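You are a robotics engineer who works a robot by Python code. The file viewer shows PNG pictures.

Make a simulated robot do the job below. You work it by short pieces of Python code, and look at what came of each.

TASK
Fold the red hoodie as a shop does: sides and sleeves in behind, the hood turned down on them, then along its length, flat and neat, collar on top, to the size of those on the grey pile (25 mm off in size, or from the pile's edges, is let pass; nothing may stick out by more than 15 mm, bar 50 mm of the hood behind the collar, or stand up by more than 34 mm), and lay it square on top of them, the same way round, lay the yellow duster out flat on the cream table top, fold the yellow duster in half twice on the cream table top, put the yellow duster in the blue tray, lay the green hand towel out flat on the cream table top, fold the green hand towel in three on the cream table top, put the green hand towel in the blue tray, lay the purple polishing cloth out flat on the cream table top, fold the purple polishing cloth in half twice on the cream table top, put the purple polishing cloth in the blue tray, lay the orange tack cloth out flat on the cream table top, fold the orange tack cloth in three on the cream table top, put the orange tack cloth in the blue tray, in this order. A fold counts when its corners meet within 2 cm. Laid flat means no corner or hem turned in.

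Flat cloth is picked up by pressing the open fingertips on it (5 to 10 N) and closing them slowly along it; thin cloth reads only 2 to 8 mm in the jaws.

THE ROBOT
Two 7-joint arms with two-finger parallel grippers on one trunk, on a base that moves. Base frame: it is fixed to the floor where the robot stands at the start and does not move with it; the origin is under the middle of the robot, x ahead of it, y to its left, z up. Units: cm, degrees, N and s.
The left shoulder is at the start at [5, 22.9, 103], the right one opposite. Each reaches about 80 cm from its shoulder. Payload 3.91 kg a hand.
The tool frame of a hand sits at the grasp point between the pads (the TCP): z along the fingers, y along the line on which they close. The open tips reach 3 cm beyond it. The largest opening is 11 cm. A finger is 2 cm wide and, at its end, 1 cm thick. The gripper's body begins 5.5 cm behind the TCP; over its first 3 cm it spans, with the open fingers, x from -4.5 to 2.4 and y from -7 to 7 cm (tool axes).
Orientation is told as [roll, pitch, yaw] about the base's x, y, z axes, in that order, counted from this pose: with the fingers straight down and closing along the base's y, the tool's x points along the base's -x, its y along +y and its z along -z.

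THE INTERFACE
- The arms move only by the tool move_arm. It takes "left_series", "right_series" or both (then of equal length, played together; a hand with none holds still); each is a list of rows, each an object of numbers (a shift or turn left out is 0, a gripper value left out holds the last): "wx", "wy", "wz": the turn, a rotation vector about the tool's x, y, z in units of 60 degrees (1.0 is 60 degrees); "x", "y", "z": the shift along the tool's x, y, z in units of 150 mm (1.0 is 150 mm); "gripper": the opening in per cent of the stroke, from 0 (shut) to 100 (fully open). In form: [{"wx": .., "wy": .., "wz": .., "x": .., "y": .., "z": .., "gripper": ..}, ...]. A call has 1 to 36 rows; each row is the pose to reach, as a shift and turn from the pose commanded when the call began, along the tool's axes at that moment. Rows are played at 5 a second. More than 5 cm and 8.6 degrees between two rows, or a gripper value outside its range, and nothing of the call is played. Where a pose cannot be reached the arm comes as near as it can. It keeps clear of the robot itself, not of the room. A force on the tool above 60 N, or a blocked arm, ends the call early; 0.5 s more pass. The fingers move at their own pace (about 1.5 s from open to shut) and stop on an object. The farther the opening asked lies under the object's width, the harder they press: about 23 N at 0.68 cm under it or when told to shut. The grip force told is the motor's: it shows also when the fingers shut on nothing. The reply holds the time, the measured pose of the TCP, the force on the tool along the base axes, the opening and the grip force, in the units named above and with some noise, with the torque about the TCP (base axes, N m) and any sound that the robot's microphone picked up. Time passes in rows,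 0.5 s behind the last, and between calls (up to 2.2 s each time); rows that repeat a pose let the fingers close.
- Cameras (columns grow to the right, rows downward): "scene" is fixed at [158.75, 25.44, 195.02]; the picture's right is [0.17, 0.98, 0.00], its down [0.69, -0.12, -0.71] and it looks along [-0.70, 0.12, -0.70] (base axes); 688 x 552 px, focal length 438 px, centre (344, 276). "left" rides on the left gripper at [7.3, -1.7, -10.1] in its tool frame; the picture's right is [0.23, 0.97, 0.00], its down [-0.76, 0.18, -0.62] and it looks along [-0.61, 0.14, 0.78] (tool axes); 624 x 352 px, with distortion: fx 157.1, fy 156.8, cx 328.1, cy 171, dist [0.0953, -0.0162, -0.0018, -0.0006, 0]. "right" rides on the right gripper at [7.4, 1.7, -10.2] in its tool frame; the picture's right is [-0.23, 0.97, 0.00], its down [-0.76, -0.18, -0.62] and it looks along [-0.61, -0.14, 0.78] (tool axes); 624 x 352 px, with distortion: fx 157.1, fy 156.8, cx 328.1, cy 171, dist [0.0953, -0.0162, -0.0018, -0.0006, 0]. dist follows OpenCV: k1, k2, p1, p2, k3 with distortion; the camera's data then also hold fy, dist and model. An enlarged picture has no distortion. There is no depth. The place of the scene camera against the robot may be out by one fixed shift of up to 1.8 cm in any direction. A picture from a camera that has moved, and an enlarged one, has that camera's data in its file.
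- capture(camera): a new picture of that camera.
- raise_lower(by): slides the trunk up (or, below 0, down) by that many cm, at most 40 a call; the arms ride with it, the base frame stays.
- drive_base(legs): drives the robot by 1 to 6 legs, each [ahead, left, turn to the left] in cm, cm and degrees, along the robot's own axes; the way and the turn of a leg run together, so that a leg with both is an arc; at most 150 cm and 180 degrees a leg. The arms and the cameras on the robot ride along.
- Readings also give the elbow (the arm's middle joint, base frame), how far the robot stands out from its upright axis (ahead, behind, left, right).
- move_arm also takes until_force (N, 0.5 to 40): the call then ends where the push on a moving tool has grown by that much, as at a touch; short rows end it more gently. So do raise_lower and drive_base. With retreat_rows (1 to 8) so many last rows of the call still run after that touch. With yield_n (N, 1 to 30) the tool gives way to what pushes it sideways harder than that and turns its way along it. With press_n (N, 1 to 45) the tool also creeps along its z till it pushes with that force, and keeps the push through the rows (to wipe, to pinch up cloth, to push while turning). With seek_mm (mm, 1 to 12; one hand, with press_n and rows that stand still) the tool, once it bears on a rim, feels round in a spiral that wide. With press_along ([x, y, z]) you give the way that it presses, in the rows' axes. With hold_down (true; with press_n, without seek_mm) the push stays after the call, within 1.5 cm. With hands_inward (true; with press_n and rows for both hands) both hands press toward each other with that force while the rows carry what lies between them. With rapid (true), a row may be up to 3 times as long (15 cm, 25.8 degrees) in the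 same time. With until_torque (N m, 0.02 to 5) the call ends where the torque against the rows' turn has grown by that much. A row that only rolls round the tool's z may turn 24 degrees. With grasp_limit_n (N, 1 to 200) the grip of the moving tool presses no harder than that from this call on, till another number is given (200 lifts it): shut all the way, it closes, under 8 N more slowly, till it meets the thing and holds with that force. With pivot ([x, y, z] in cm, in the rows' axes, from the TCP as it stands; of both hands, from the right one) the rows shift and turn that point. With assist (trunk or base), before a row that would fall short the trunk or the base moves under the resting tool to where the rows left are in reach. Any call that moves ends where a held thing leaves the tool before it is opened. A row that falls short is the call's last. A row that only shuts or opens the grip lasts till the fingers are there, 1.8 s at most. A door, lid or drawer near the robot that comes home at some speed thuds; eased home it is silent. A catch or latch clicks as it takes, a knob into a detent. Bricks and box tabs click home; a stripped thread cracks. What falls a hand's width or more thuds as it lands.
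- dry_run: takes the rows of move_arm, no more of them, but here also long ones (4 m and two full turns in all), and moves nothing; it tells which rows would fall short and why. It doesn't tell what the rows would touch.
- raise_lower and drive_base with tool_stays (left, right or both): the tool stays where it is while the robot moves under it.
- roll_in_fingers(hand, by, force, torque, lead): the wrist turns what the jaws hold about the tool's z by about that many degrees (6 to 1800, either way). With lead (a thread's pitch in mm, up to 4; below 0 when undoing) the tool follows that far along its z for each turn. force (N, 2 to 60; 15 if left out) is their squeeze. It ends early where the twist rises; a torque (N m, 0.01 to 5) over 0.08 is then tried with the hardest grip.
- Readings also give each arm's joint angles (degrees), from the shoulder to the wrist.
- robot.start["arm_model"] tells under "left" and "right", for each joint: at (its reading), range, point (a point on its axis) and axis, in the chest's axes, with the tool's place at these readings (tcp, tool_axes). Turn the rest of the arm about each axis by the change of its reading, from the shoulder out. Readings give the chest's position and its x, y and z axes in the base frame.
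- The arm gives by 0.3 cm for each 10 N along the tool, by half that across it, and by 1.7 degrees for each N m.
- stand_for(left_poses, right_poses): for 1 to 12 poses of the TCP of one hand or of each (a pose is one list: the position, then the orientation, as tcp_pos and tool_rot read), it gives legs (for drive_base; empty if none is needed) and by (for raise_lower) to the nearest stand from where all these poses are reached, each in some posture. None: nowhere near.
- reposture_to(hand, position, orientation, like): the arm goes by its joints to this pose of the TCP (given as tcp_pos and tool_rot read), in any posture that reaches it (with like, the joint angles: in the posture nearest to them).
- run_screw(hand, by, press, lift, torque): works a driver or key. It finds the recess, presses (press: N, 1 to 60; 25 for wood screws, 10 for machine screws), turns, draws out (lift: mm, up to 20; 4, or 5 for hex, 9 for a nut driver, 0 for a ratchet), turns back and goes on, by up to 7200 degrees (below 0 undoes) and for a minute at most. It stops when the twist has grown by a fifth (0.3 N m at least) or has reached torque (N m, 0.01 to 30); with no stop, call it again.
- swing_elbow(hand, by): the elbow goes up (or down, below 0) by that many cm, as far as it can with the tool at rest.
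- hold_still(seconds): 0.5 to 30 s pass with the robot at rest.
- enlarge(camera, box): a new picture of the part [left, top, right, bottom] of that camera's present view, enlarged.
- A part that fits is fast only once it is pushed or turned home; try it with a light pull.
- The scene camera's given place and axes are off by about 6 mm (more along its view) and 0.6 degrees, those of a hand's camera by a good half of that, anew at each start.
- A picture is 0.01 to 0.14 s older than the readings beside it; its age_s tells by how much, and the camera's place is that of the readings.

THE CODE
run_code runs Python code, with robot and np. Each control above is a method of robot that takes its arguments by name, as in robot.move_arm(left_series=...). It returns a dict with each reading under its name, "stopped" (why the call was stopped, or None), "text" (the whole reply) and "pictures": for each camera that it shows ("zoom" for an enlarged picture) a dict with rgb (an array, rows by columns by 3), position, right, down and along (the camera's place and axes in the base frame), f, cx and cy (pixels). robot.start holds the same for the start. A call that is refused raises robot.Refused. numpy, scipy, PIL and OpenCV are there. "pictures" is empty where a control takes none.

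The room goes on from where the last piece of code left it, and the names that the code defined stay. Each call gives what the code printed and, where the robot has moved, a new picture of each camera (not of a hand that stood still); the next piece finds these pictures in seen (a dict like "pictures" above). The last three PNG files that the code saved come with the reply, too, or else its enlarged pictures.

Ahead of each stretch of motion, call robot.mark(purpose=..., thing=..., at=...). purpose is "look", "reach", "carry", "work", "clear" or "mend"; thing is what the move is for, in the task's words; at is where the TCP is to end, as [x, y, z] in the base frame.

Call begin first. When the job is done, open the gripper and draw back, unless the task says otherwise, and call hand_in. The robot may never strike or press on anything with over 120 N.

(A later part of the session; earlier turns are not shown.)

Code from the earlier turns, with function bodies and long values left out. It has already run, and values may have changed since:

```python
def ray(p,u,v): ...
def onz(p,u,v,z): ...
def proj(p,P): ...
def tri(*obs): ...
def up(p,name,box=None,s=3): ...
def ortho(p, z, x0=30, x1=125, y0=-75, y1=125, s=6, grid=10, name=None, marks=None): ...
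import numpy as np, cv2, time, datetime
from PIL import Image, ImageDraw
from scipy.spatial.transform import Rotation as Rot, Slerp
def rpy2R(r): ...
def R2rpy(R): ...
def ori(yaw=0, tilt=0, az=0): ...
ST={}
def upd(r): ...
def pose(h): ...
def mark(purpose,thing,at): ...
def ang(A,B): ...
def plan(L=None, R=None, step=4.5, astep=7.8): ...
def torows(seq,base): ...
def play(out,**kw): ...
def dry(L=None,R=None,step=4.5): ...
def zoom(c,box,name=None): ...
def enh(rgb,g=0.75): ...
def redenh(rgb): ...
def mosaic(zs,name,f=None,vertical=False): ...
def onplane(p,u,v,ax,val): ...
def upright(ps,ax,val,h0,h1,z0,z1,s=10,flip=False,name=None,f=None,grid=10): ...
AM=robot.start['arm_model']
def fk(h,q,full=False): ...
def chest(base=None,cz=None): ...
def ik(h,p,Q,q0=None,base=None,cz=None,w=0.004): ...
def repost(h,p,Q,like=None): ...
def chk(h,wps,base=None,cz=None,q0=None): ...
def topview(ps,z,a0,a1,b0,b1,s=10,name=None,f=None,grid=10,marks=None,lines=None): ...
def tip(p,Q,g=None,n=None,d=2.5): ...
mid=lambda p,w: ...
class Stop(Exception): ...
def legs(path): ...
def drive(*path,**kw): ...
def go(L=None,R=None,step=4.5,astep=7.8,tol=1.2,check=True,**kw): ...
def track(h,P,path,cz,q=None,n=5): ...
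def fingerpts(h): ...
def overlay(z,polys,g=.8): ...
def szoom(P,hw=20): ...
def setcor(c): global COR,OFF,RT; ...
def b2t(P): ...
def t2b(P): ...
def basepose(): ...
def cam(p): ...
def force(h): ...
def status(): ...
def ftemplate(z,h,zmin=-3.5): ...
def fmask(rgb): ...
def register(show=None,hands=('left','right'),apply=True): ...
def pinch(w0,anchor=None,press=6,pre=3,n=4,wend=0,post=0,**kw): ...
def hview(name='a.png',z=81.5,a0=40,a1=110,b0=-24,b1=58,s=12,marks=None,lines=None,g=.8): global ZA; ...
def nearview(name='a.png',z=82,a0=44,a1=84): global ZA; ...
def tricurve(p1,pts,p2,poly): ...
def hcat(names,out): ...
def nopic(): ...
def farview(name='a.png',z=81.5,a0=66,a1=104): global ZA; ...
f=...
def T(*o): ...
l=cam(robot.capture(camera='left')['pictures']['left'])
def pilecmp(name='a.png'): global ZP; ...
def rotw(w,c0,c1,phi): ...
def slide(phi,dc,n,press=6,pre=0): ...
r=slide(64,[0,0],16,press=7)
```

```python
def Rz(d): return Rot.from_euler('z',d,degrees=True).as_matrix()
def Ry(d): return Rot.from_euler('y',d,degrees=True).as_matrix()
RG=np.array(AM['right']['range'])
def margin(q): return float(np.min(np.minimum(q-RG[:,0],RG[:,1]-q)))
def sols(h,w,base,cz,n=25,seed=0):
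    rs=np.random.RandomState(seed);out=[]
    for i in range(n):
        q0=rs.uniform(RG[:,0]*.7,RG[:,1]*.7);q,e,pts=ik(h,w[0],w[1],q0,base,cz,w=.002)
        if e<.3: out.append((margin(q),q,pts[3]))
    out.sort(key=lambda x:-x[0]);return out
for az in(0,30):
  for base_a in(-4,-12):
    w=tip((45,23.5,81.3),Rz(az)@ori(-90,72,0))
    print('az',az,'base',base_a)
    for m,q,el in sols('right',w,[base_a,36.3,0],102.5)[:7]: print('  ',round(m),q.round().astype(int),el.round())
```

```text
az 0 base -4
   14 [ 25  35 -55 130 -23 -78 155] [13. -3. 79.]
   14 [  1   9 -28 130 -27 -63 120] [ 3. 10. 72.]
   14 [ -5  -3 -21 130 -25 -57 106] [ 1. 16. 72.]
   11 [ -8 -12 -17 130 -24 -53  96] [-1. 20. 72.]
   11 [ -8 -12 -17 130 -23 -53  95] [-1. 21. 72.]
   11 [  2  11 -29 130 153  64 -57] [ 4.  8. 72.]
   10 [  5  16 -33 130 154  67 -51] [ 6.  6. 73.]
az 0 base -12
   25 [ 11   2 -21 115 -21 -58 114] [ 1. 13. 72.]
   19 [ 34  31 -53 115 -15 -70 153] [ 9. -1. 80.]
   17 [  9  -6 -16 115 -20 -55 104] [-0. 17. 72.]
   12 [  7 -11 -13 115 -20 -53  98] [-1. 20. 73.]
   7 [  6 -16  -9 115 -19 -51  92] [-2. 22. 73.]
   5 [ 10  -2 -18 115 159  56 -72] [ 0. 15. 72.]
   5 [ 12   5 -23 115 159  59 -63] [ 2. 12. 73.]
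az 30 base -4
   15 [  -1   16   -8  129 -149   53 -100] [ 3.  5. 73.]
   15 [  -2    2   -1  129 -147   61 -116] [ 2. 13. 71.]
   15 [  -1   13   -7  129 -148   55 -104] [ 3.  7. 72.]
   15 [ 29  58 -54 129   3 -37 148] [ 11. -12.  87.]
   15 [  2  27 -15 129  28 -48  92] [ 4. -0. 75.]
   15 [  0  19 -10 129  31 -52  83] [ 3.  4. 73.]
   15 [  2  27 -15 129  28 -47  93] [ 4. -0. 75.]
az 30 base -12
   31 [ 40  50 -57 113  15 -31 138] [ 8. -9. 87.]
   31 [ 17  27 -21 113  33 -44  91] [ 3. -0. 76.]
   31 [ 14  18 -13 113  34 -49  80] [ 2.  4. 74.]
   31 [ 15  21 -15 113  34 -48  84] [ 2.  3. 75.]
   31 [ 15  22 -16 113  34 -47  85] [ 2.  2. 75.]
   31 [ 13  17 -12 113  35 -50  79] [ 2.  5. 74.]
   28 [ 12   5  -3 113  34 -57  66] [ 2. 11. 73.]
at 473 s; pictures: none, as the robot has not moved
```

```python
print([k for k in robot.start.keys()]); print(robot.start['text'][:1500])
def follow(h,ws,q):
    for w,base,cz in ws:
        q,e,pts=ik(h,w[0],w[1],q,base,cz);print(np.round(w[0]),'base',base,cz,q.round().astype(int),'err',round(e,1),'m',round(margin(q)),'elbow',pts[3].round())
for az in (0,20):
    G=lambda t:Ry(72-t)@Rz(az)@ori(90,72,0)
    print(az,G(72)[:,2].round(2),G(45)[:,2].round(2))
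    B0=[-12,36.3,0];B1=[12,82,0]
    follow('right',[(tip((33,23.5,84),G(72)),B0,102.5),(tip((45,23.5,81.3),G(72)),B0,102.5),(tip((50,23.5,92),G(60)),B0,102.5),(tip((55,23.5,104),G(48)),B0,102.5),
      (tip((79,69.2,120),G(48)),B1,118.5),(tip((87,69.2,117),G(48)),B1,118.5),(tip((78,69.2,110),G(52)),B1,118.5),(tip((69,69.2,100),G(58)),B1,118.5),(tip((64.8,69.2,91.5),G(65)),B1,118.5),(tip((56,69.2,94),G(65)),B1,118.5)],np.array([15,20,-20,113,10,-50,-80]))
```

```text
['stopped', 'text', 'time_s', 'left_tcp_pos', 'left_tool_rot', 'left_ft_force', 'left_moment', 'left_width', 'left_finger_force', 'left_joint angles', 'left_elbow', 'right_tcp_pos', 'right_tool_rot', 'right_ft_force', 'right_moment', 'right_width', 'right_finger_force', 'right_joint angles', 'right_elbow', 'trunk travel left (down, up)', 'robot x, y, heading', 'stands out', 'chest position', 'chest axes', 'pictures', 'arm_model']
time_s: 0.0
left_tcp_pos: [33.55, 24.6, 112.05]
left_tool_rot: [0.1, -0.1, 0.1]
left_ft_force: [0.0, -0.3, -1.0]
left_moment: [0.04, -0.01, -0.01]
left_width: 10.98
left_finger_force: 0.0
left_joint angles: [-8.8, 137.6, 40.3, 105.6, 142.4, -96.1, 40.2]
left_elbow: [10.32, 42.93, 126.32]
right_tcp_pos: [39.75, -12.52, 105.9]
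right_tool_rot: [0.0, 0.0, -0.2]
right_ft_force: [0.8, 1.0, 0.6]
right_moment: [0.03, -0.03, 0.01]
right_width: 11.01
right_finger_force: 0.0
right_joint angles: [106.8, 32.6, -69.9, 99.9, -69.2, 115.2, -105.3]
right_elbow: [30.62, -38.26, 111.73]
trunk travel left (down, up): [-25.0, 25.3]
robot x, y, heading: [-0.25, 0.12, -0.1]
stands out: [44.2, 29.5, 50.3, 44.8]
chest position: [0.03, 0.04, 103.0]
chest axes: [[1.0, 0.0, 0.0], [0.0, 1.0, 0.0], [0.0, 0.0, 1.0]]
0 [ 0.95  0.   -0.31] [ 0.71  0.   -0.71]
[31. 24. 85.] base [-12, 36.3, 0] 102.5 [ -6   3 -27 140 -29 -66 -69] err 0.0 m 4 elbow [-8. 13. 71.]
[43. 24. 82.] base [-12, 36.3, 0] 102.5 [ 11   2 -21 115 -21 -58 -67] err 0.0 m 25 elbow [ 1. 13. 72.]
[48. 24. 93.] base [-12, 36.3, 0] 102.5 [ 38  -4 -16 107  -9 -87 -76] err 0.0 m 19 elbow [14. 16. 79.]
[ 53.  24. 106.] base [-12, 36.3, 0] 102.5 [  70   -8   -9   79   -4 -102  -79] err 0.0 m 13 elbow [23. 18. 94.]
[ 77.  69. 122.] base [12, 82, 0] 118.5 [  70   -8   -9   79   -4 -102  -79] err 0.0 m 13 elbow [ 47.  64. 110.]
[ 85.  69. 119.] base [12, 82, 0] 118.5 [ 77  -8  -8  54  -3 -83 -79] err 0.0 m 15 elbow [ 48.  63. 113.]
[ 76.  69. 112.] base [12, 82, 0] 118.5 [ 51  -6 -13  92  -6 -92 -78] err 0.0 m 17 elbow [ 42.  63. 101.]
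[ 67.  69. 101.] base [12, 82, 0] 118.5 [ 23  -1 -19 116 -12 -83 -73] err 0.0 m 22 elbow [31. 60. 91.]
[63. 69. 93.] base [12, 82, 0] 118.5 [  3   4 -23 118 -21 -60 -64] err 0.0 m 26 elbow [21. 58. 88.]
[54. 69. 95.] base [12, 82, 0] 118.5 [-10   6 -27 136 -28 -65 -65] err 0.0 m 8 elbow [14. 57. 88.]
20 [ 0.89  0.33 -0.31] [ 0.66  0.33 -0.68]
[31. 23. 85.] base [-12, 36.3, 0] 102.5 [ -3  22 -18 141   7 -58 -75] err 0.2 m 3 elbow [-6.  3. 73.]
[43. 23. 82.] base [-12, 36.3, 0] 102.5 [ 14  19 -20 116  14 -49 -79] err 0.0 m 28 elbow [ 2.  4. 74.]
[48. 23. 93.] base [-12, 36.3, 0] 102.5 [ 41  16 -19 107  26 -78 -77] err 0.0 m 37 elbow [14.  6. 81.]
[ 53.  23. 106.] base [-12, 36.3, 0] 102.5 [ 71   9 -17  79  34 -95 -79] err 0.0 m 20 elbow [23.  9. 94.]
[ 77.  68. 122.] base [12, 82, 0] 118.5 [ 71   9 -17  79  34 -95 -79] err 0.0 m 20 elbow [ 47.  55. 110.]
[ 85.  68. 119.] base [12, 82, 0] 118.5 [ 78   5 -18  53  33 -79 -88] err 0.0 m 28 elbow [ 48.  57. 114.]
[ 76.  68. 111.] base [12, 82, 0] 118.5 [ 53  12 -18  92  30 -85 -79] err 0.0 m 30 elbow [ 43.  53. 102.]
[ 67.  68. 101.] base [12, 82, 0] 118.5 [ 25  17 -18 116  22 -74 -77] err 0.0 m 28 elbow [32. 51. 92.]
[63. 68. 93.] base [12, 82, 0] 118.5 [  5  19 -19 119  13 -51 -79] err 0.0 m 25 elbow [22. 50. 89.]
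[54. 68. 95.] base [12, 82, 0] 118.5 [ -9  20 -17 137   8 -56 -77] err 0.0 m 7 elbow [14. 49. 89.]
at 473 s; pictures: none, as the robot has not moved
```

```python
AZ=18
def GR(t): return Ry(72-t)@Rz(AZ)@ori(90,72,0)
def GLf(t): return Ry(72-t)@Rz(-AZ)@ori(-90,72,0)
B0=[-16,36.3,0]
PRE={'right':tip((30,19,88),GR(68)),'left':tip((30,53.5,88),GLf(68))}
QT={}
for h in('left','right'):
    p,Q=pose(h);q0,e,_=ik(h,p+[0,0,11],Q)
    q1,e1,_=ik(h,PRE[h][0],PRE[h][1],[5,22,-20,125,10,-55,-78],B0,102.5);QT[h]=q1
    print(h,q0.round(),q1.round(),e,e1)
    c,C=chest(B0,102.5)
    for s in np.linspace(0,1,7):
        a,A,pts=fk(h,q0+(q1-q0)*s,True);print('  ',(c+a+3*A[:,2]).round(),A[:,2].round(1),(c+pts[3]).round())
```

```text
left [108.  35. -89. 101. -73.  98.  -9.] [  7.  27.  -9. 141.  22. -70. -74.] 0.0008173125034946193 1.307437606431802
   [27. 49. 94.] [-0. -0. -1.] [ 14.  76. 111.]
   [19. 34. 95.] [-0.3 -0.6 -0.7] [ 16.  75. 104.]
   [ 16.  27. 106.] [-0.4 -0.9 -0.1] [16. 74. 96.]
   [ 21.  30. 115.] [-0.  -0.9  0.5] [13. 74. 89.]
   [ 30.  39. 114.] [ 0.5 -0.6  0.6] [ 8. 74. 83.]
   [ 36.  47. 103.] [ 0.9 -0.4  0.2] [ 2. 73. 78.]
   [32. 53. 87.] [ 0.9 -0.3 -0.4] [-5. 73. 75.]
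right [111.  28. -95.  87. -72.  96. -45.] [  7.  29. -10. 141.  22. -69. -71.] 0.0007926678862949052 1.3064132807780968
   [33. 25. 94.] [-0. -0. -1.] [ 16.   0. 113.]
   [25. 41. 94.] [-0.2  0.6 -0.7] [ 17.   0. 105.]
   [ 21.  48. 104.] [-0.3  1.  -0.1] [17.  0. 97.]
   [ 25.  44. 113.] [0.1 0.9 0.4] [14. -0. 89.]
   [ 33.  35. 112.] [0.6 0.6 0.5] [ 9. -1. 83.]
   [ 37.  26. 101.] [0.9 0.4 0.2] [ 2. -1. 78.]
   [32. 19. 87.] [ 0.9  0.3 -0.4] [-5. -2. 76.]
at 473 s; pictures: none, as the robot has not moved
```

```python
B0=[-20,36.3,0]
for AZ in(30,38):
 for yw,q7 in((-90,-100),(90,80)):
    G=lambda t:Ry(72-t)@Rz(AZ)@ori(yw,72,0)
    h='right';p,Q=pose(h);q0,e,_=ik(h,p+[0,0,11],Q)
    w=tip((31,15.5,87),G(68))
    q1,e1,_=ik(h,w[0],w[1],[10,22,-10,120,-145,55,q7],B0,102.5)
    print('AZ',AZ,'yaw',yw,q1.round(),round(e1,1))
    c,C=chest(B0,102.5)
    print('   ',[ (c+(f:=fk(h,q0+(q1-q0)*s))[0]+3*f[1][:,2]).round().astype(int).tolist() for s in np.linspace(0,1,7)])
    if yw==90:
      B1=[10,82,0]
      follow('right',[(tip((45,23.5,81.3),G(72)),B0,102.5),(tip((48,23.5,92),G(60)),B0,102.5),(tip((51,23.5,104),G(48)),B0,102.5),
      (tip((81,69.2,120),G(48)),B1,118.5),(tip((87,69.2,117),G(48)),B1,118.5),(tip((78,69.2,110),G(52)),B1,118.5),(tip((69,69.2,100),G(58)),B1,118.5),(tip((64.8,69.2,91.5),G(65)),B1,118.5),(tip((58,64,94),G(65)),B1,118.5)],q1)
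```

```text
AZ 30 yaw -90 [   9.   30.    2.  127. -130.   63.  -96.] 0.0
    [[29, 25, 94], [28, 31, 90], [27, 35, 89], [28, 36, 89], [30, 33, 89], [32, 26, 89], [31, 16, 87]]
AZ 30 yaw 90 [   9.   30.    2.  127. -130.   63.   84.] 0.0
    [[29, 25, 94], [28, 31, 90], [27, 35, 89], [28, 36, 89], [30, 33, 89], [32, 26, 89], [31, 16, 87]]
[43. 22. 82.] base [-20, 36.3, 0] 102.5 [  26   14  -13   94 -141   47   72] err 0.0 m 23 elbow [ 0.  7. 76.]
[46. 22. 93.] base [-20, 36.3, 0] 102.5 [  48   13  -14   87 -140   71   85] err 0.0 m 24 elbow [ 9.  7. 84.]
[ 49.  22. 106.] base [-20, 36.3, 0] 102.5 [  76    8  -14   62 -138   87   88] err 0.0 m 26 elbow [16.  9. 97.]
[ 79.  68. 122.] base [10, 82, 0] 118.5 [  76    8  -14   62 -138   87   88] err 0.0 m 26 elbow [ 46.  55. 113.]
[ 85.  68. 119.] base [10, 82, 0] 118.5 [  85    4  -14   34 -137   73   75] err 0.0 m 27 elbow [ 46.  57. 118.]
[ 76.  68. 111.] base [10, 82, 0] 118.5 [  55   11  -13   82 -140   81   88] err 0.0 m 24 elbow [ 41.  54. 103.]
[ 67.  68. 101.] base [10, 82, 0] 118.5 [  27   15  -11  108 -144   72   87] err 0.0 m 20 elbow [31. 52. 93.]
[63. 68. 93.] base [10, 82, 0] 118.5 [   8   16  -12  112 -145   51   78] err 0.0 m 19 elbow [21. 51. 89.]
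[56. 63. 95.] base [10, 82, 0] 118.5 [  -5   24   -2  127 -137   54   79] err 0.0 m 17 elbow [15. 46. 90.]
AZ 38 yaw -90 [  10.   32.    4.  122. -117.   63. -106.] 0.0
    [[29, 25, 94], [27, 31, 91], [27, 35, 90], [27, 35, 90], [29, 32, 90], [31, 25, 89], [31, 16, 87]]
AZ 38 yaw 90 [  10.   32.    4.  122. -117.   63.   74.] 0.0
    [[29, 25, 94], [27, 31, 91], [27, 35, 90], [27, 35, 90], [29, 32, 90], [31, 25, 89], [31, 16, 87]]
[43. 22. 82.] base [-20, 36.3, 0] 102.5 [  29   15  -12   90 -126   49   59] err 0.0 m 38 elbow [ 1.  6. 77.]
[46. 22. 93.] base [-20, 36.3, 0] 102.5 [  50   15  -14   83 -129   70   76] err 0.0 m 35 elbow [ 9.  6. 85.]
[ 50.  22. 105.] base [-20, 36.3, 0] 102.5 [  78   11  -15   56 -127   85   81] err 0.0 m 30 elbow [15.  8. 98.]
[ 80.  68. 121.] base [10, 82, 0] 118.5 [  78   11  -15   56 -127   85   81] err 0.0 m 30 elbow [ 45.  54. 114.]
[ 86.  68. 118.] base [10, 82, 0] 118.5 [  92    5  -15   19 -126   71   62] err 0.0 m 17 elbow [ 46.  57. 121.]
[ 77.  68. 111.] base [10, 82, 0] 118.5 [  57   14  -13   77 -129   79   80] err 0.0 m 35 elbow [ 42.  52. 104.]
[ 67.  68. 101.] base [10, 82, 0] 118.5 [  28   17  -10  104 -132   71   79] err 0.0 m 32 elbow [31. 50. 93.]
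[63. 68. 92.] base [10, 82, 0] 118.5 [  10   18   -9  108 -131   53   66] err 0.0 m 33 elbow [22. 50. 90.]
[56. 63. 95.] base [10, 82, 0] 118.5 [  -3   25    2  123 -123   57   67] err 0.0 m 21 elbow [16. 46. 90.]
at 473 s; pictures: none, as the robot has not moved
```

```python
AZ=32
def GR(t): return Ry(72-t)@Rz(AZ)@ori(-90,72,0)
def GLf(t): return Ry(72-t)@Rz(-AZ)@ori(90,72,0)
mark('clear','red hoodie',[56,56,100])
pl,Ql=pose('left');pr,Qr=pose('right')
go(L=[(pl+[0,0,8],Ql,11),tip((55,56,97),Rz(-20)@ori(90,15,0),11)],R=[(pr+[0,0,8],Qr,11),tip((55,17,97),Rz(20)@ori(-90,15,0),11)])
mark('reach','red hoodie',[28,56,99])
drive([-20,36.3,0]);status()
register()
PRE={'right':tip((32,15.5,86),GR(70),11),'left':tip((32,57.5,86),GLf(70),11)}
dry(L=[PRE['left']],R=[PRE['right']])
z=zoom('scene',[275,200,445,360],'b.png')
hview('a.png',z=84,a0=30,a1=86,b0=0,b1=64);
```

```text
L tip [26.9 56.1 96.9] z [ 0.24 -0.09 -0.97] y [-0.91  0.33 -0.26] w 11.01 F [ 0.4 -0.3  0.3] q [107, 50, -84, 106, -83, 94, -53]
R tip [26.8 17.1 96.9] z [ 0.25  0.09 -0.97] y [0.91 0.33 0.26] w 10.96 F [0.7 0.4 0.1] q [114, 50, -92, 106, -80, 89, -52]
base [-20.1  36.1   0.3] chest 102.71 t 476.8 | 11:07
left score 0.66 shift [-0.42 -0.16]
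right score 0.63 shift [-0.59 -0.46]
COR [-0.89 -0.84  0.81]
dry 8 rows: every row is in reach
at 477 s; pictures: scene, right, left, b.png, a.png
```

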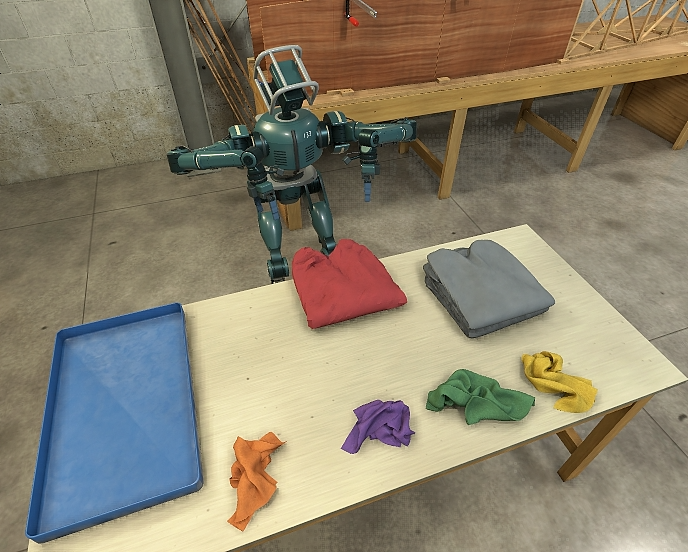

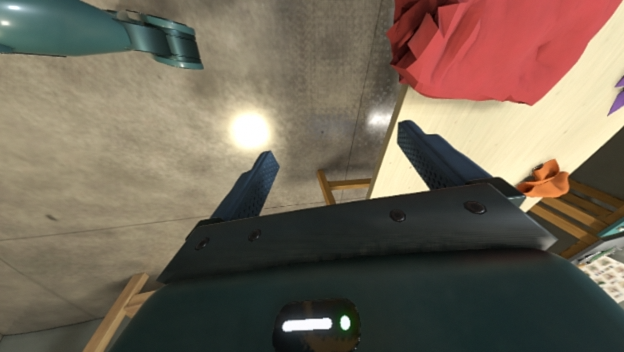

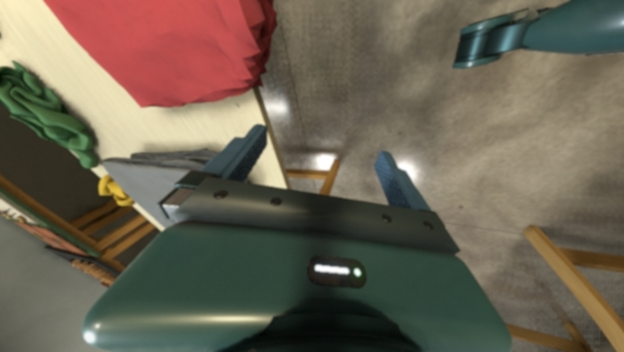

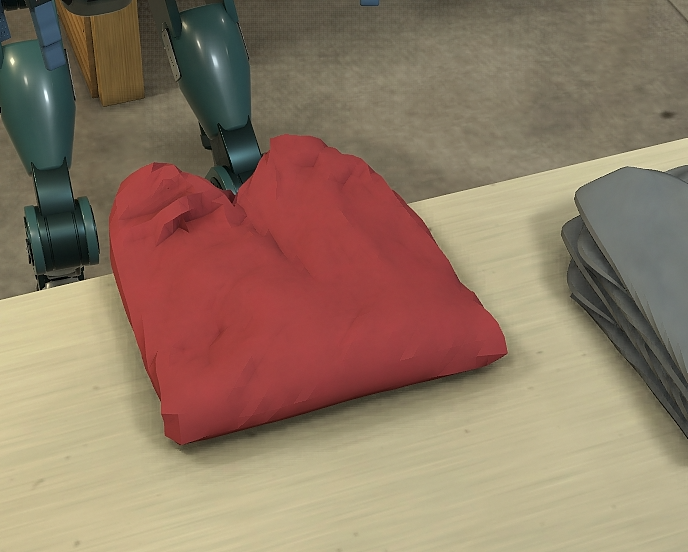

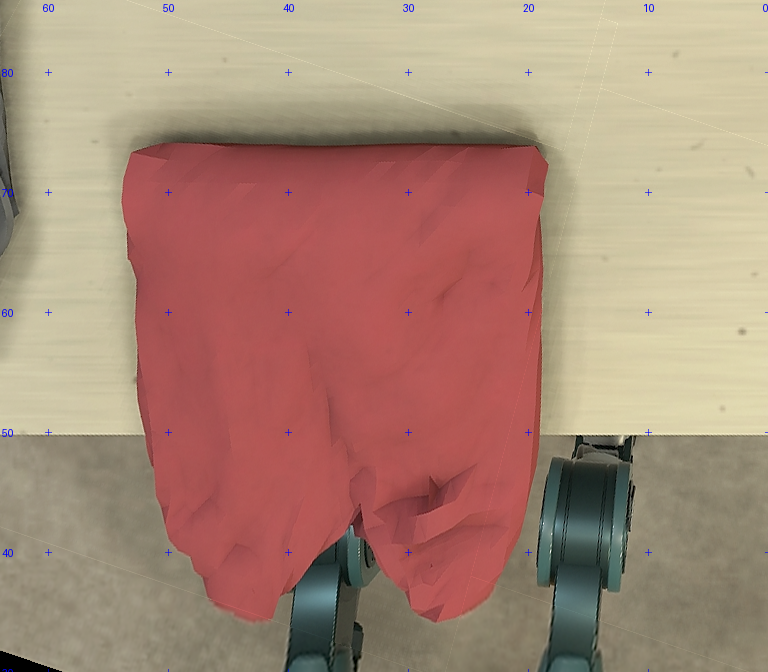

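```python
PRE={'right':tip((32,17,85),GR(70),11),'left':tip((32,55.5,85),GLf(70),11)}
dry(L=[PRE['left'],tip((45,48.5,81.3),GLf(72)),tip((48,48.5,92),GLf(60)),tip((51,48.5,104),GLf(48))],R=[PRE['right'],tip((45,23.5,81.3),GR(72)),tip((48,23.5,92),GR(60)),tip((51,23.5,104),GR(48))])
mark('reach','red hoodie',[43,50,82])
go(L=[PRE['left']],R=[PRE['right']],check=False,astep=6);status()
def hpics():
    global l,r
    l=cam(robot.capture(camera='left')['pictures']['left']);r=cam(robot.capture(camera='right')['pictures']['right'])
hpics()
A=upright([l],0,43,25,65,68,100,s=17,flip=True,grid=5);B=upright([r],0,43,8,48,68,100,s=17,flip=True,grid=5)
Image.fromarray(np.hstack([A,B])).save('a.png');print(l['position'],r['position'])
```

```text
dry 18 rows: every row is in reach
L tip [32.  55.4 85.1] z [ 0.8  -0.5  -0.33] y [-0.29  0.16 -0.94] w 11.01 F [-0.2  0.   0.8] q [61, 71, -79, 121, -162, 20, -28]
R tip [32.  17.  85.2] z [ 0.8   0.5  -0.33] y [0.29 0.16 0.94] w 10.96 F [ 0.   0.7 -0.2] q [65, 71, -83, 122, -165, 21, -24]
base [-20.9  36.1  -0. ] chest 102.71 t 480.0 | 11:08
[18.55957429 55.057731   90.85      ] [18.36233633 17.31690964 91.13      ]
at 480 s; pictures: scene, right, left, a.png
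```

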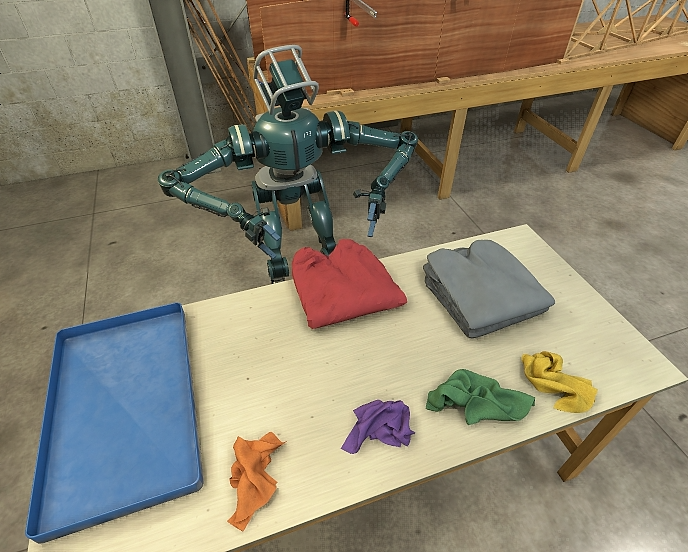

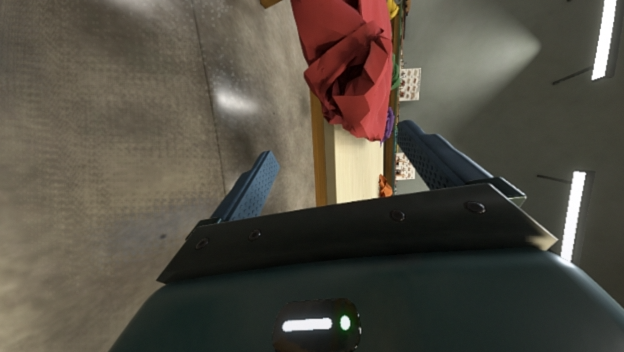

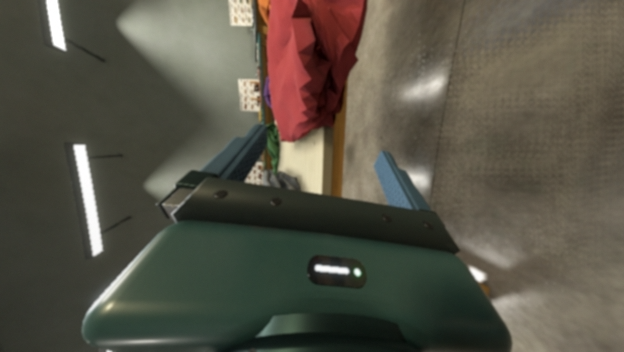

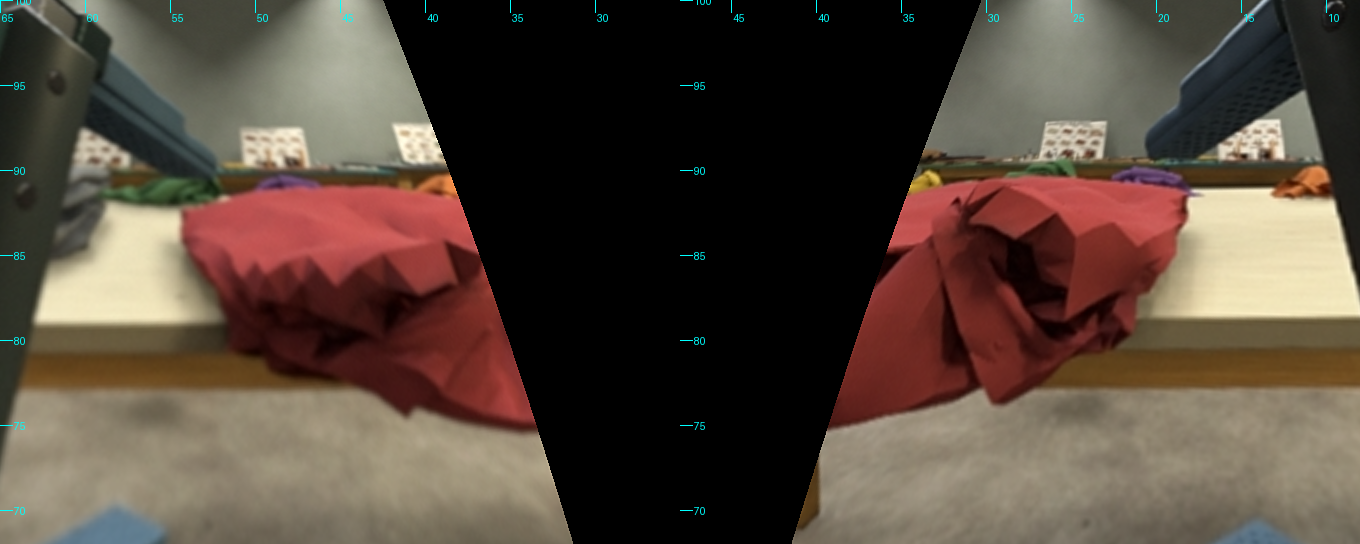

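```python
zl=zoom('left',[215,0,425,160]);zr=zoom('right',[250,0,460,160])
a=np.rot90(enh(zl['rgb'],.65),-1);b=np.rot90(enh(zr['rgb'],.65),1)
Image.fromarray(cv2.resize(np.hstack([a,b]),None,fx=1.8,fy=1.8,interpolation=cv2.INTER_CUBIC)).save('b.png')
A=upright([zl],0,42,35,58,74,92,s=29,flip=True,grid=2,f=lambda x:enh(x,.6));B=upright([zr],0,42,15,38,74,92,s=29,flip=True,grid=2,f=lambda x:enh(x,.6))
Image.fromarray(np.hstack([A,B])).save('a.png')
z=zoom('scene',[285,228,395,300]);Image.fromarray(cv2.resize(enh(z['rgb'],.7),None,fx=1.6,fy=1.6,interpolation=cv2.INTER_CUBIC)).save('c.png')
```

```text
at 480 s; pictures: b.png, a.png, c.png
```

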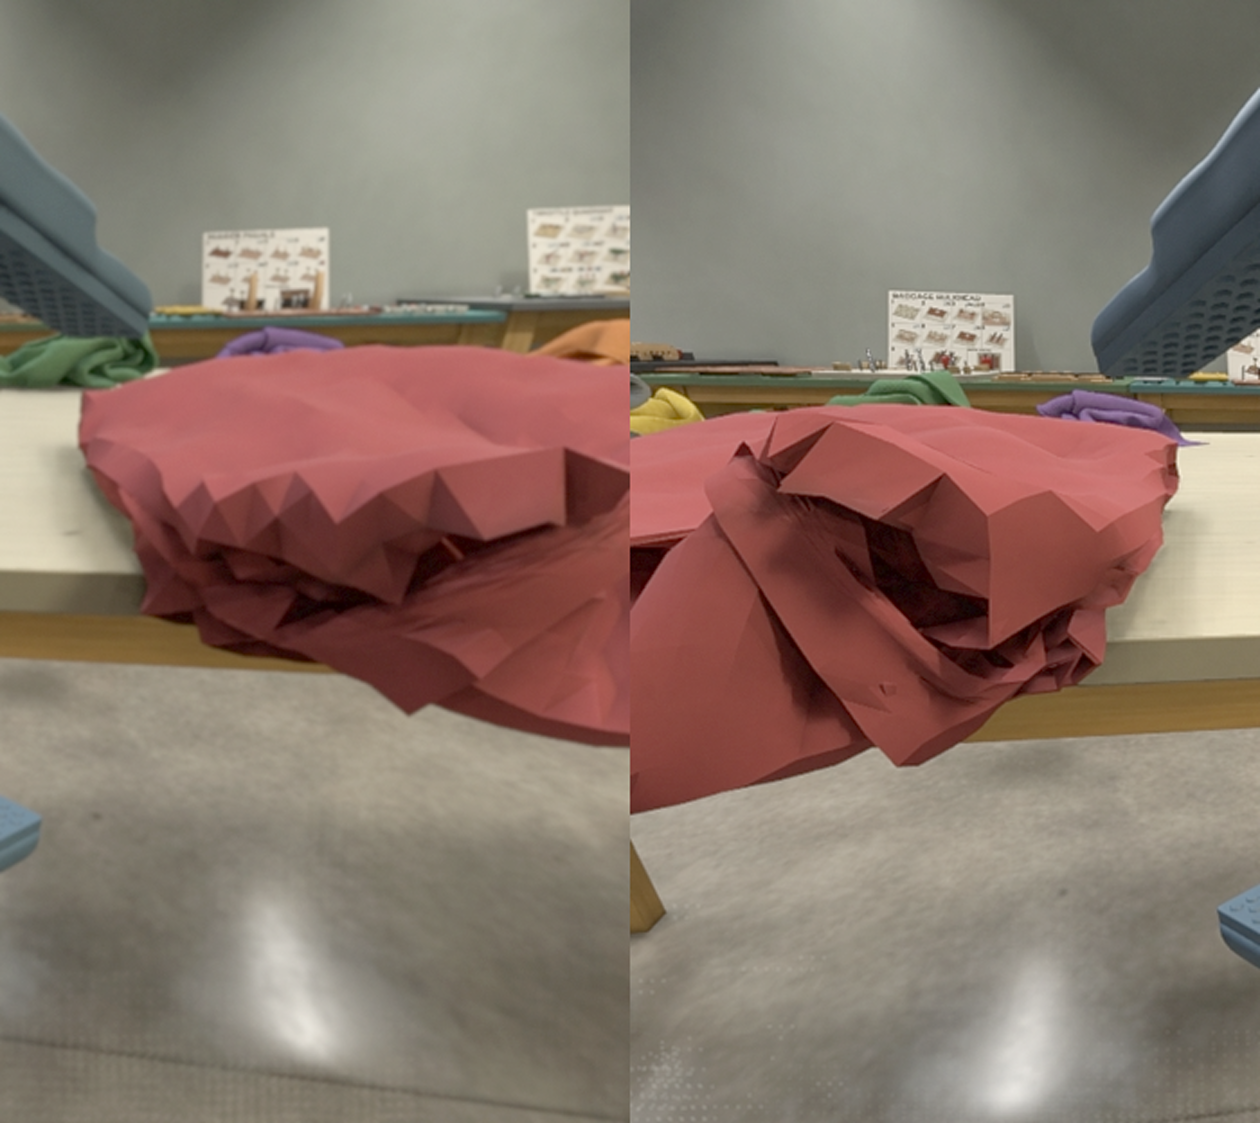

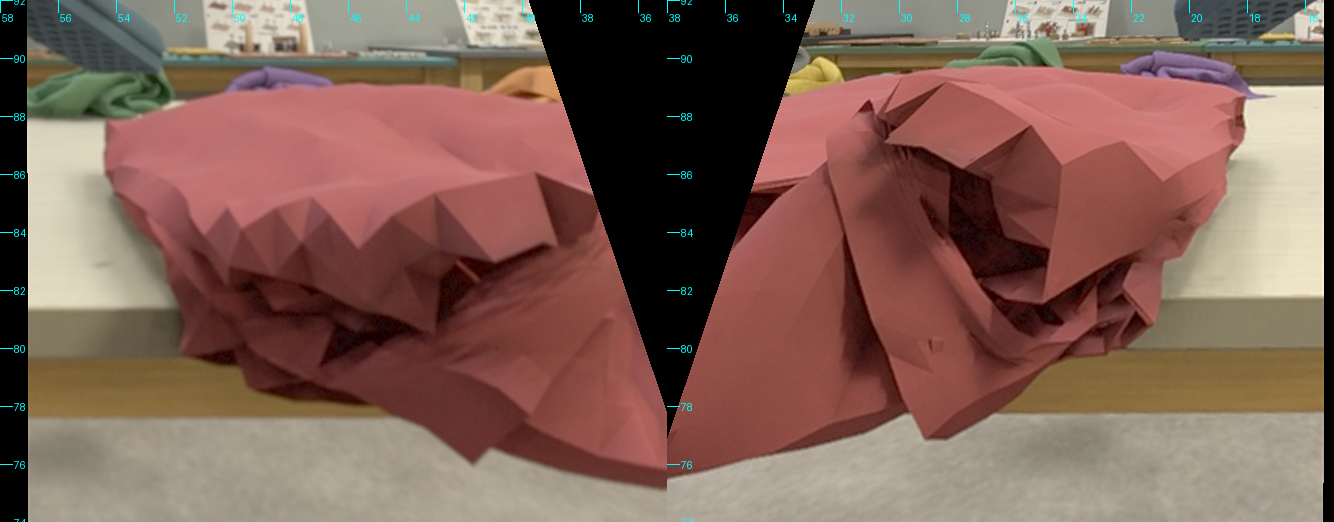

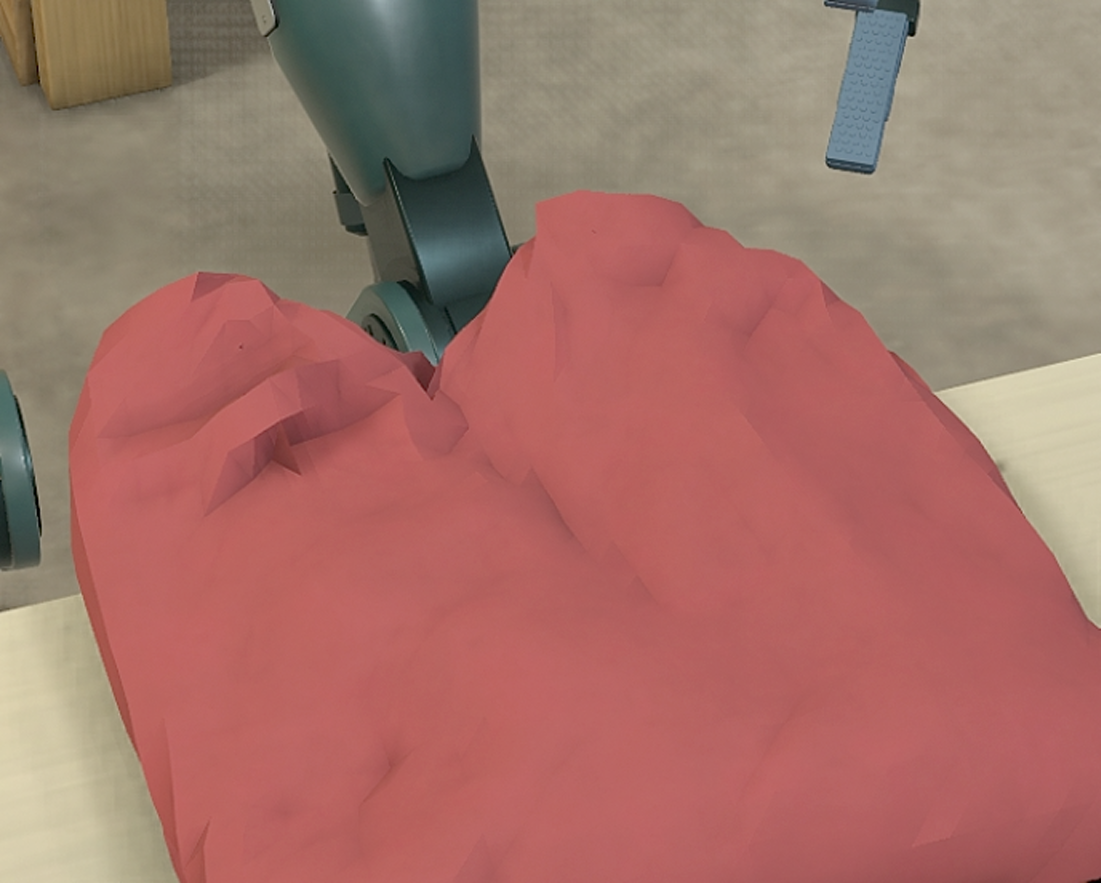

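```python
Lw=[tip((38,50.4,82.8),GLf(72),11),tip((44.5,46.2,82.6),GLf(72),11,3)]
Rw=[tip((38,21.3,83.2),GR(72),11),tip((44.5,25.4,82.8),GR(72),11,3)]
go(L=Lw,R=Rw,check=False,step=3.5);status()
hpics()
a=np.rot90(enh(l['rgb'],.7),-1);b=np.rot90(enh(r['rgb'],.7),1)
Image.fromarray(cv2.resize(np.hstack([a,b]),None,fx=1.7,fy=1.7,interpolation=cv2.INTER_CUBIC)).save('b.png')
z=zoom('scene',[275,205,405,300]);Image.fromarray(cv2.resize(enh(z['rgb'],.7),None,fx=1.4,fy=1.4,interpolation=cv2.INTER_CUBIC)).save('c.png')
```

```text
L tip [44.4 46.3 82.7] z [ 0.81 -0.5  -0.31] y [-0.26  0.16 -0.95] w 11.02 F [-0.5  0.9  0.2] q [56, 40, -66, 92, -150, 24, -53]
R tip [44.4 25.3 82.5] z [ 0.8   0.5  -0.31] y [0.27 0.17 0.95] w 10.96 F [-0.   0.6  0.8] q [56, 41, -67, 92, -150, 23, -52]
base [-20.9  36.1  -0. ] chest 102.66 t 481.7 | 11:09
at 482 s; pictures: scene, right, left, b.png, c.png
```

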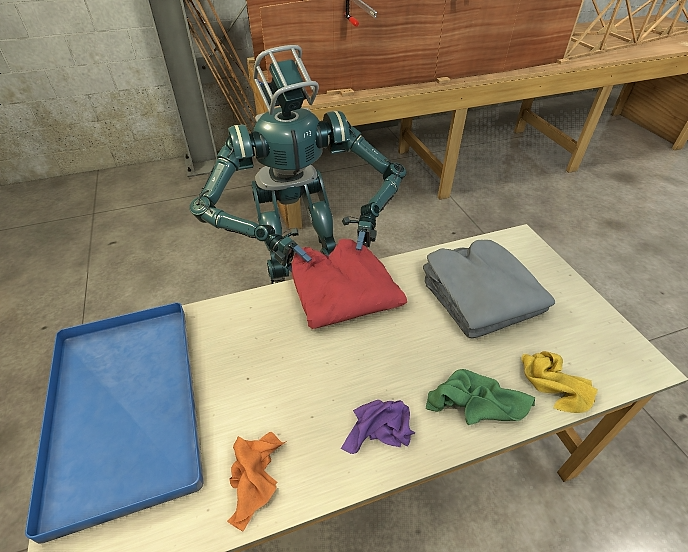

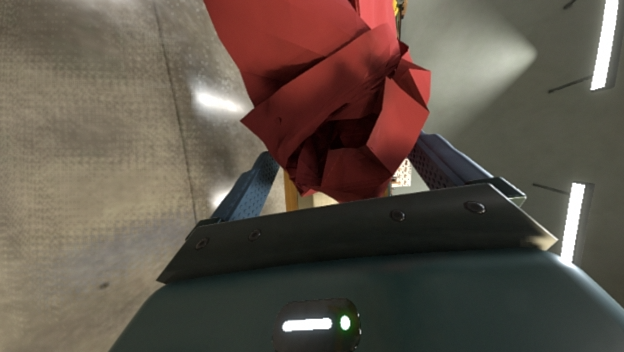

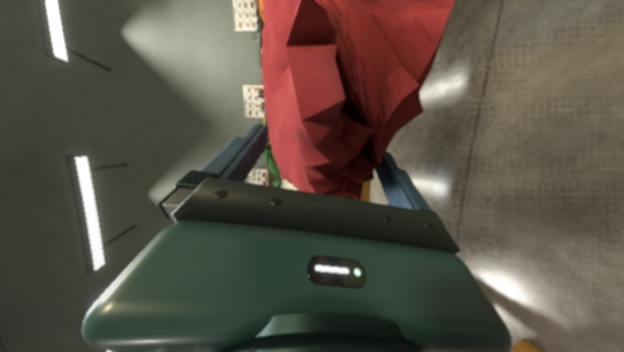

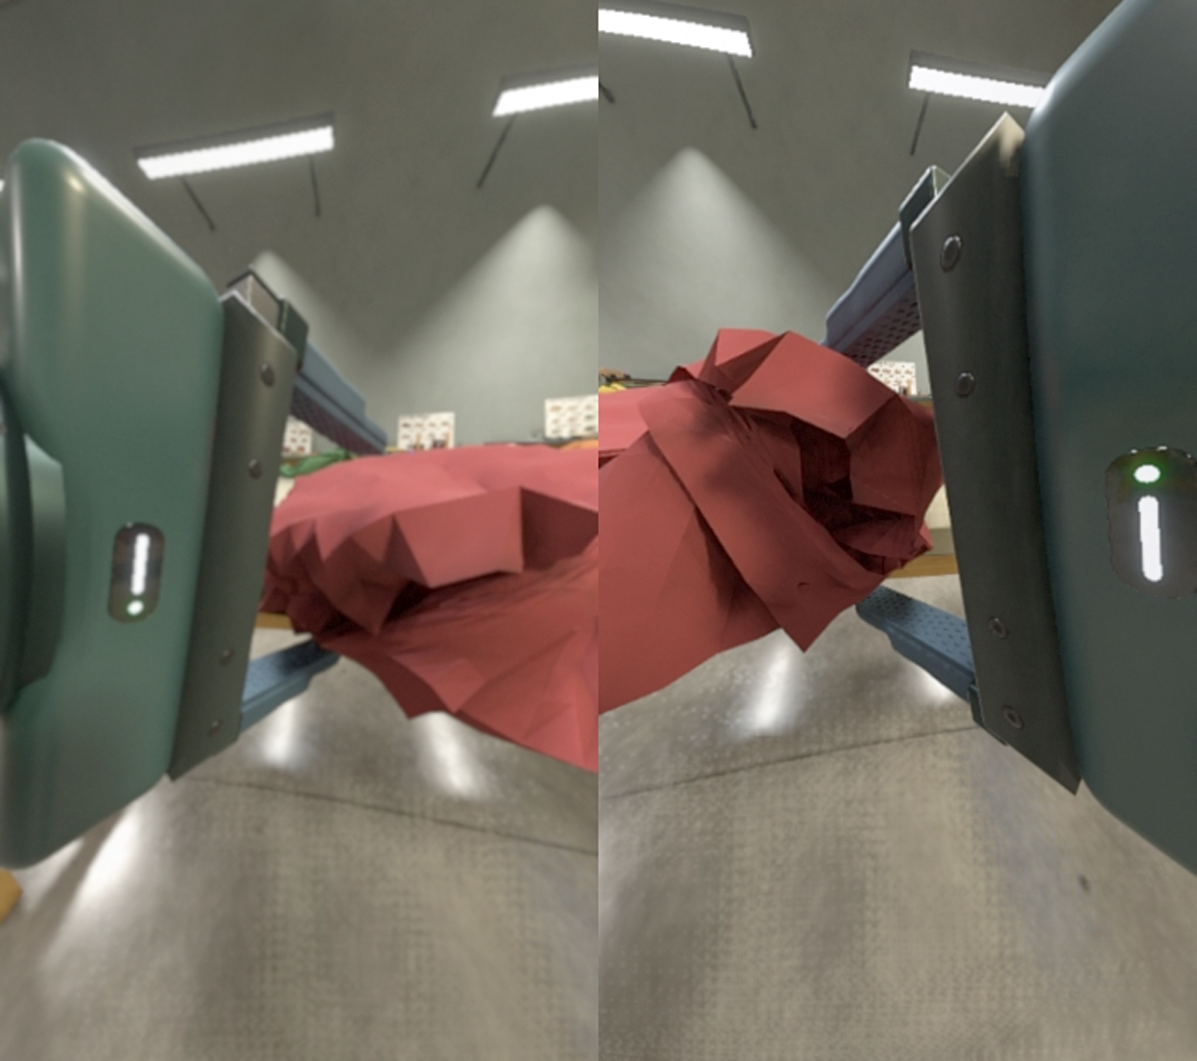

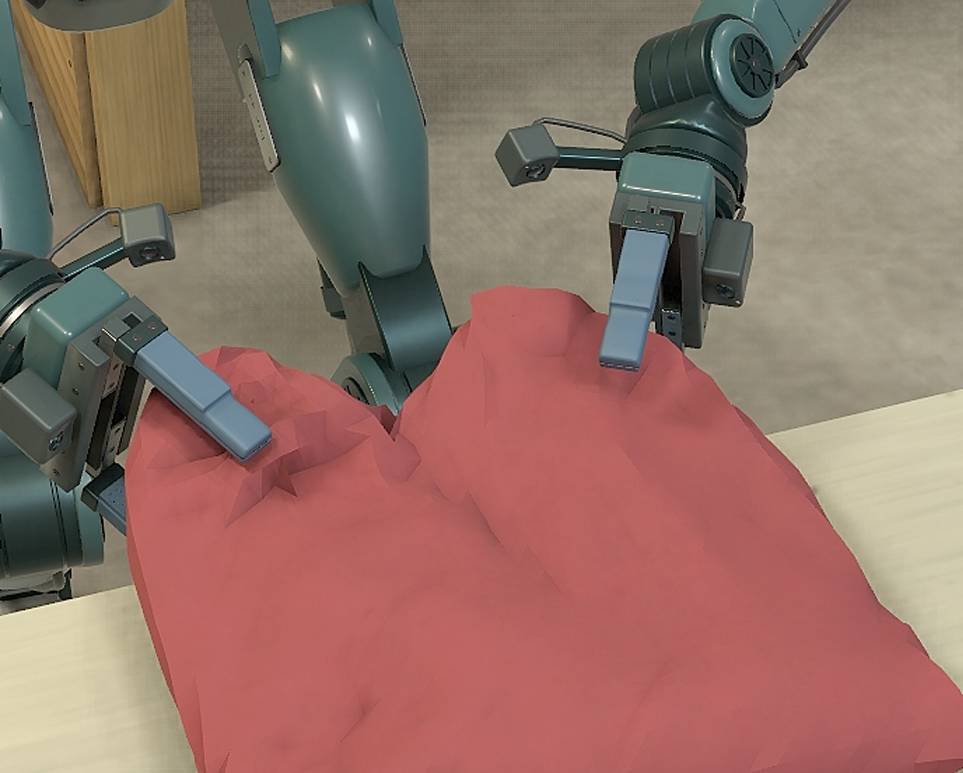

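```python
Lw=[tip((44.6,46.2,82.7),GLf(72),8,1),tip((44.6,46.2,82.8),GLf(72),6,1),tip((44.7,46.2,83.1),GLf(72),4,1),tip((45.2,46.0,83.3),GLf(72),2,1),tip((45.3,46.0,83.3),GLf(72),0,2)]
Rw=[tip((44.6,25.4,82.7),GR(72),8,1),tip((44.6,25.4,82.8),GR(72),6,1),tip((44.7,25.4,83.1),GR(72),4,1),tip((45.2,25.6,83.3),GR(72),2,1),tip((45.3,25.6,83.3),GR(72),0,2)]
go(L=Lw,R=Rw,check=False,grasp_limit_n=15);status();print(ST['left_finger_force'],ST['right_finger_force'])
def hv(name='b.png'):
    hpics()
    a=np.rot90(enh(l['rgb'],.7),-1);b=np.rot90(enh(r['rgb'],.7),1)
    Image.fromarray(cv2.resize(np.hstack([a,b])[100:520],None,fx=1.8,fy=1.8,interpolation=cv2.INTER_CUBIC)).save(name)
hv()
z=zoom('scene',[275,215,425,335]);Image.fromarray(cv2.resize(enh(z['rgb'],.7),None,fx=1.4,fy=1.4,interpolation=cv2.INTER_CUBIC)).save('c.png')
```

```text
L tip [45.3 46.  83.1] z [ 0.8  -0.51 -0.31] y [-0.26  0.17 -0.95] w 2.73 F [-0.2  0.  -0.5] q [58, 39, -67, 90, -148, 23, -55]
R tip [45.3 25.5 83.3] z [ 0.8   0.51 -0.31] y [0.26 0.16 0.95] w 2.37 F [-0.3  0.3 -0.3] q [58, 40, -68, 90, -148, 23, -54]
base [-20.9  36.1  -0. ] chest 102.66 t 486.2 | 11:11
12.5 12.3
at 486 s; pictures: scene, right, left, b.png, c.png
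```

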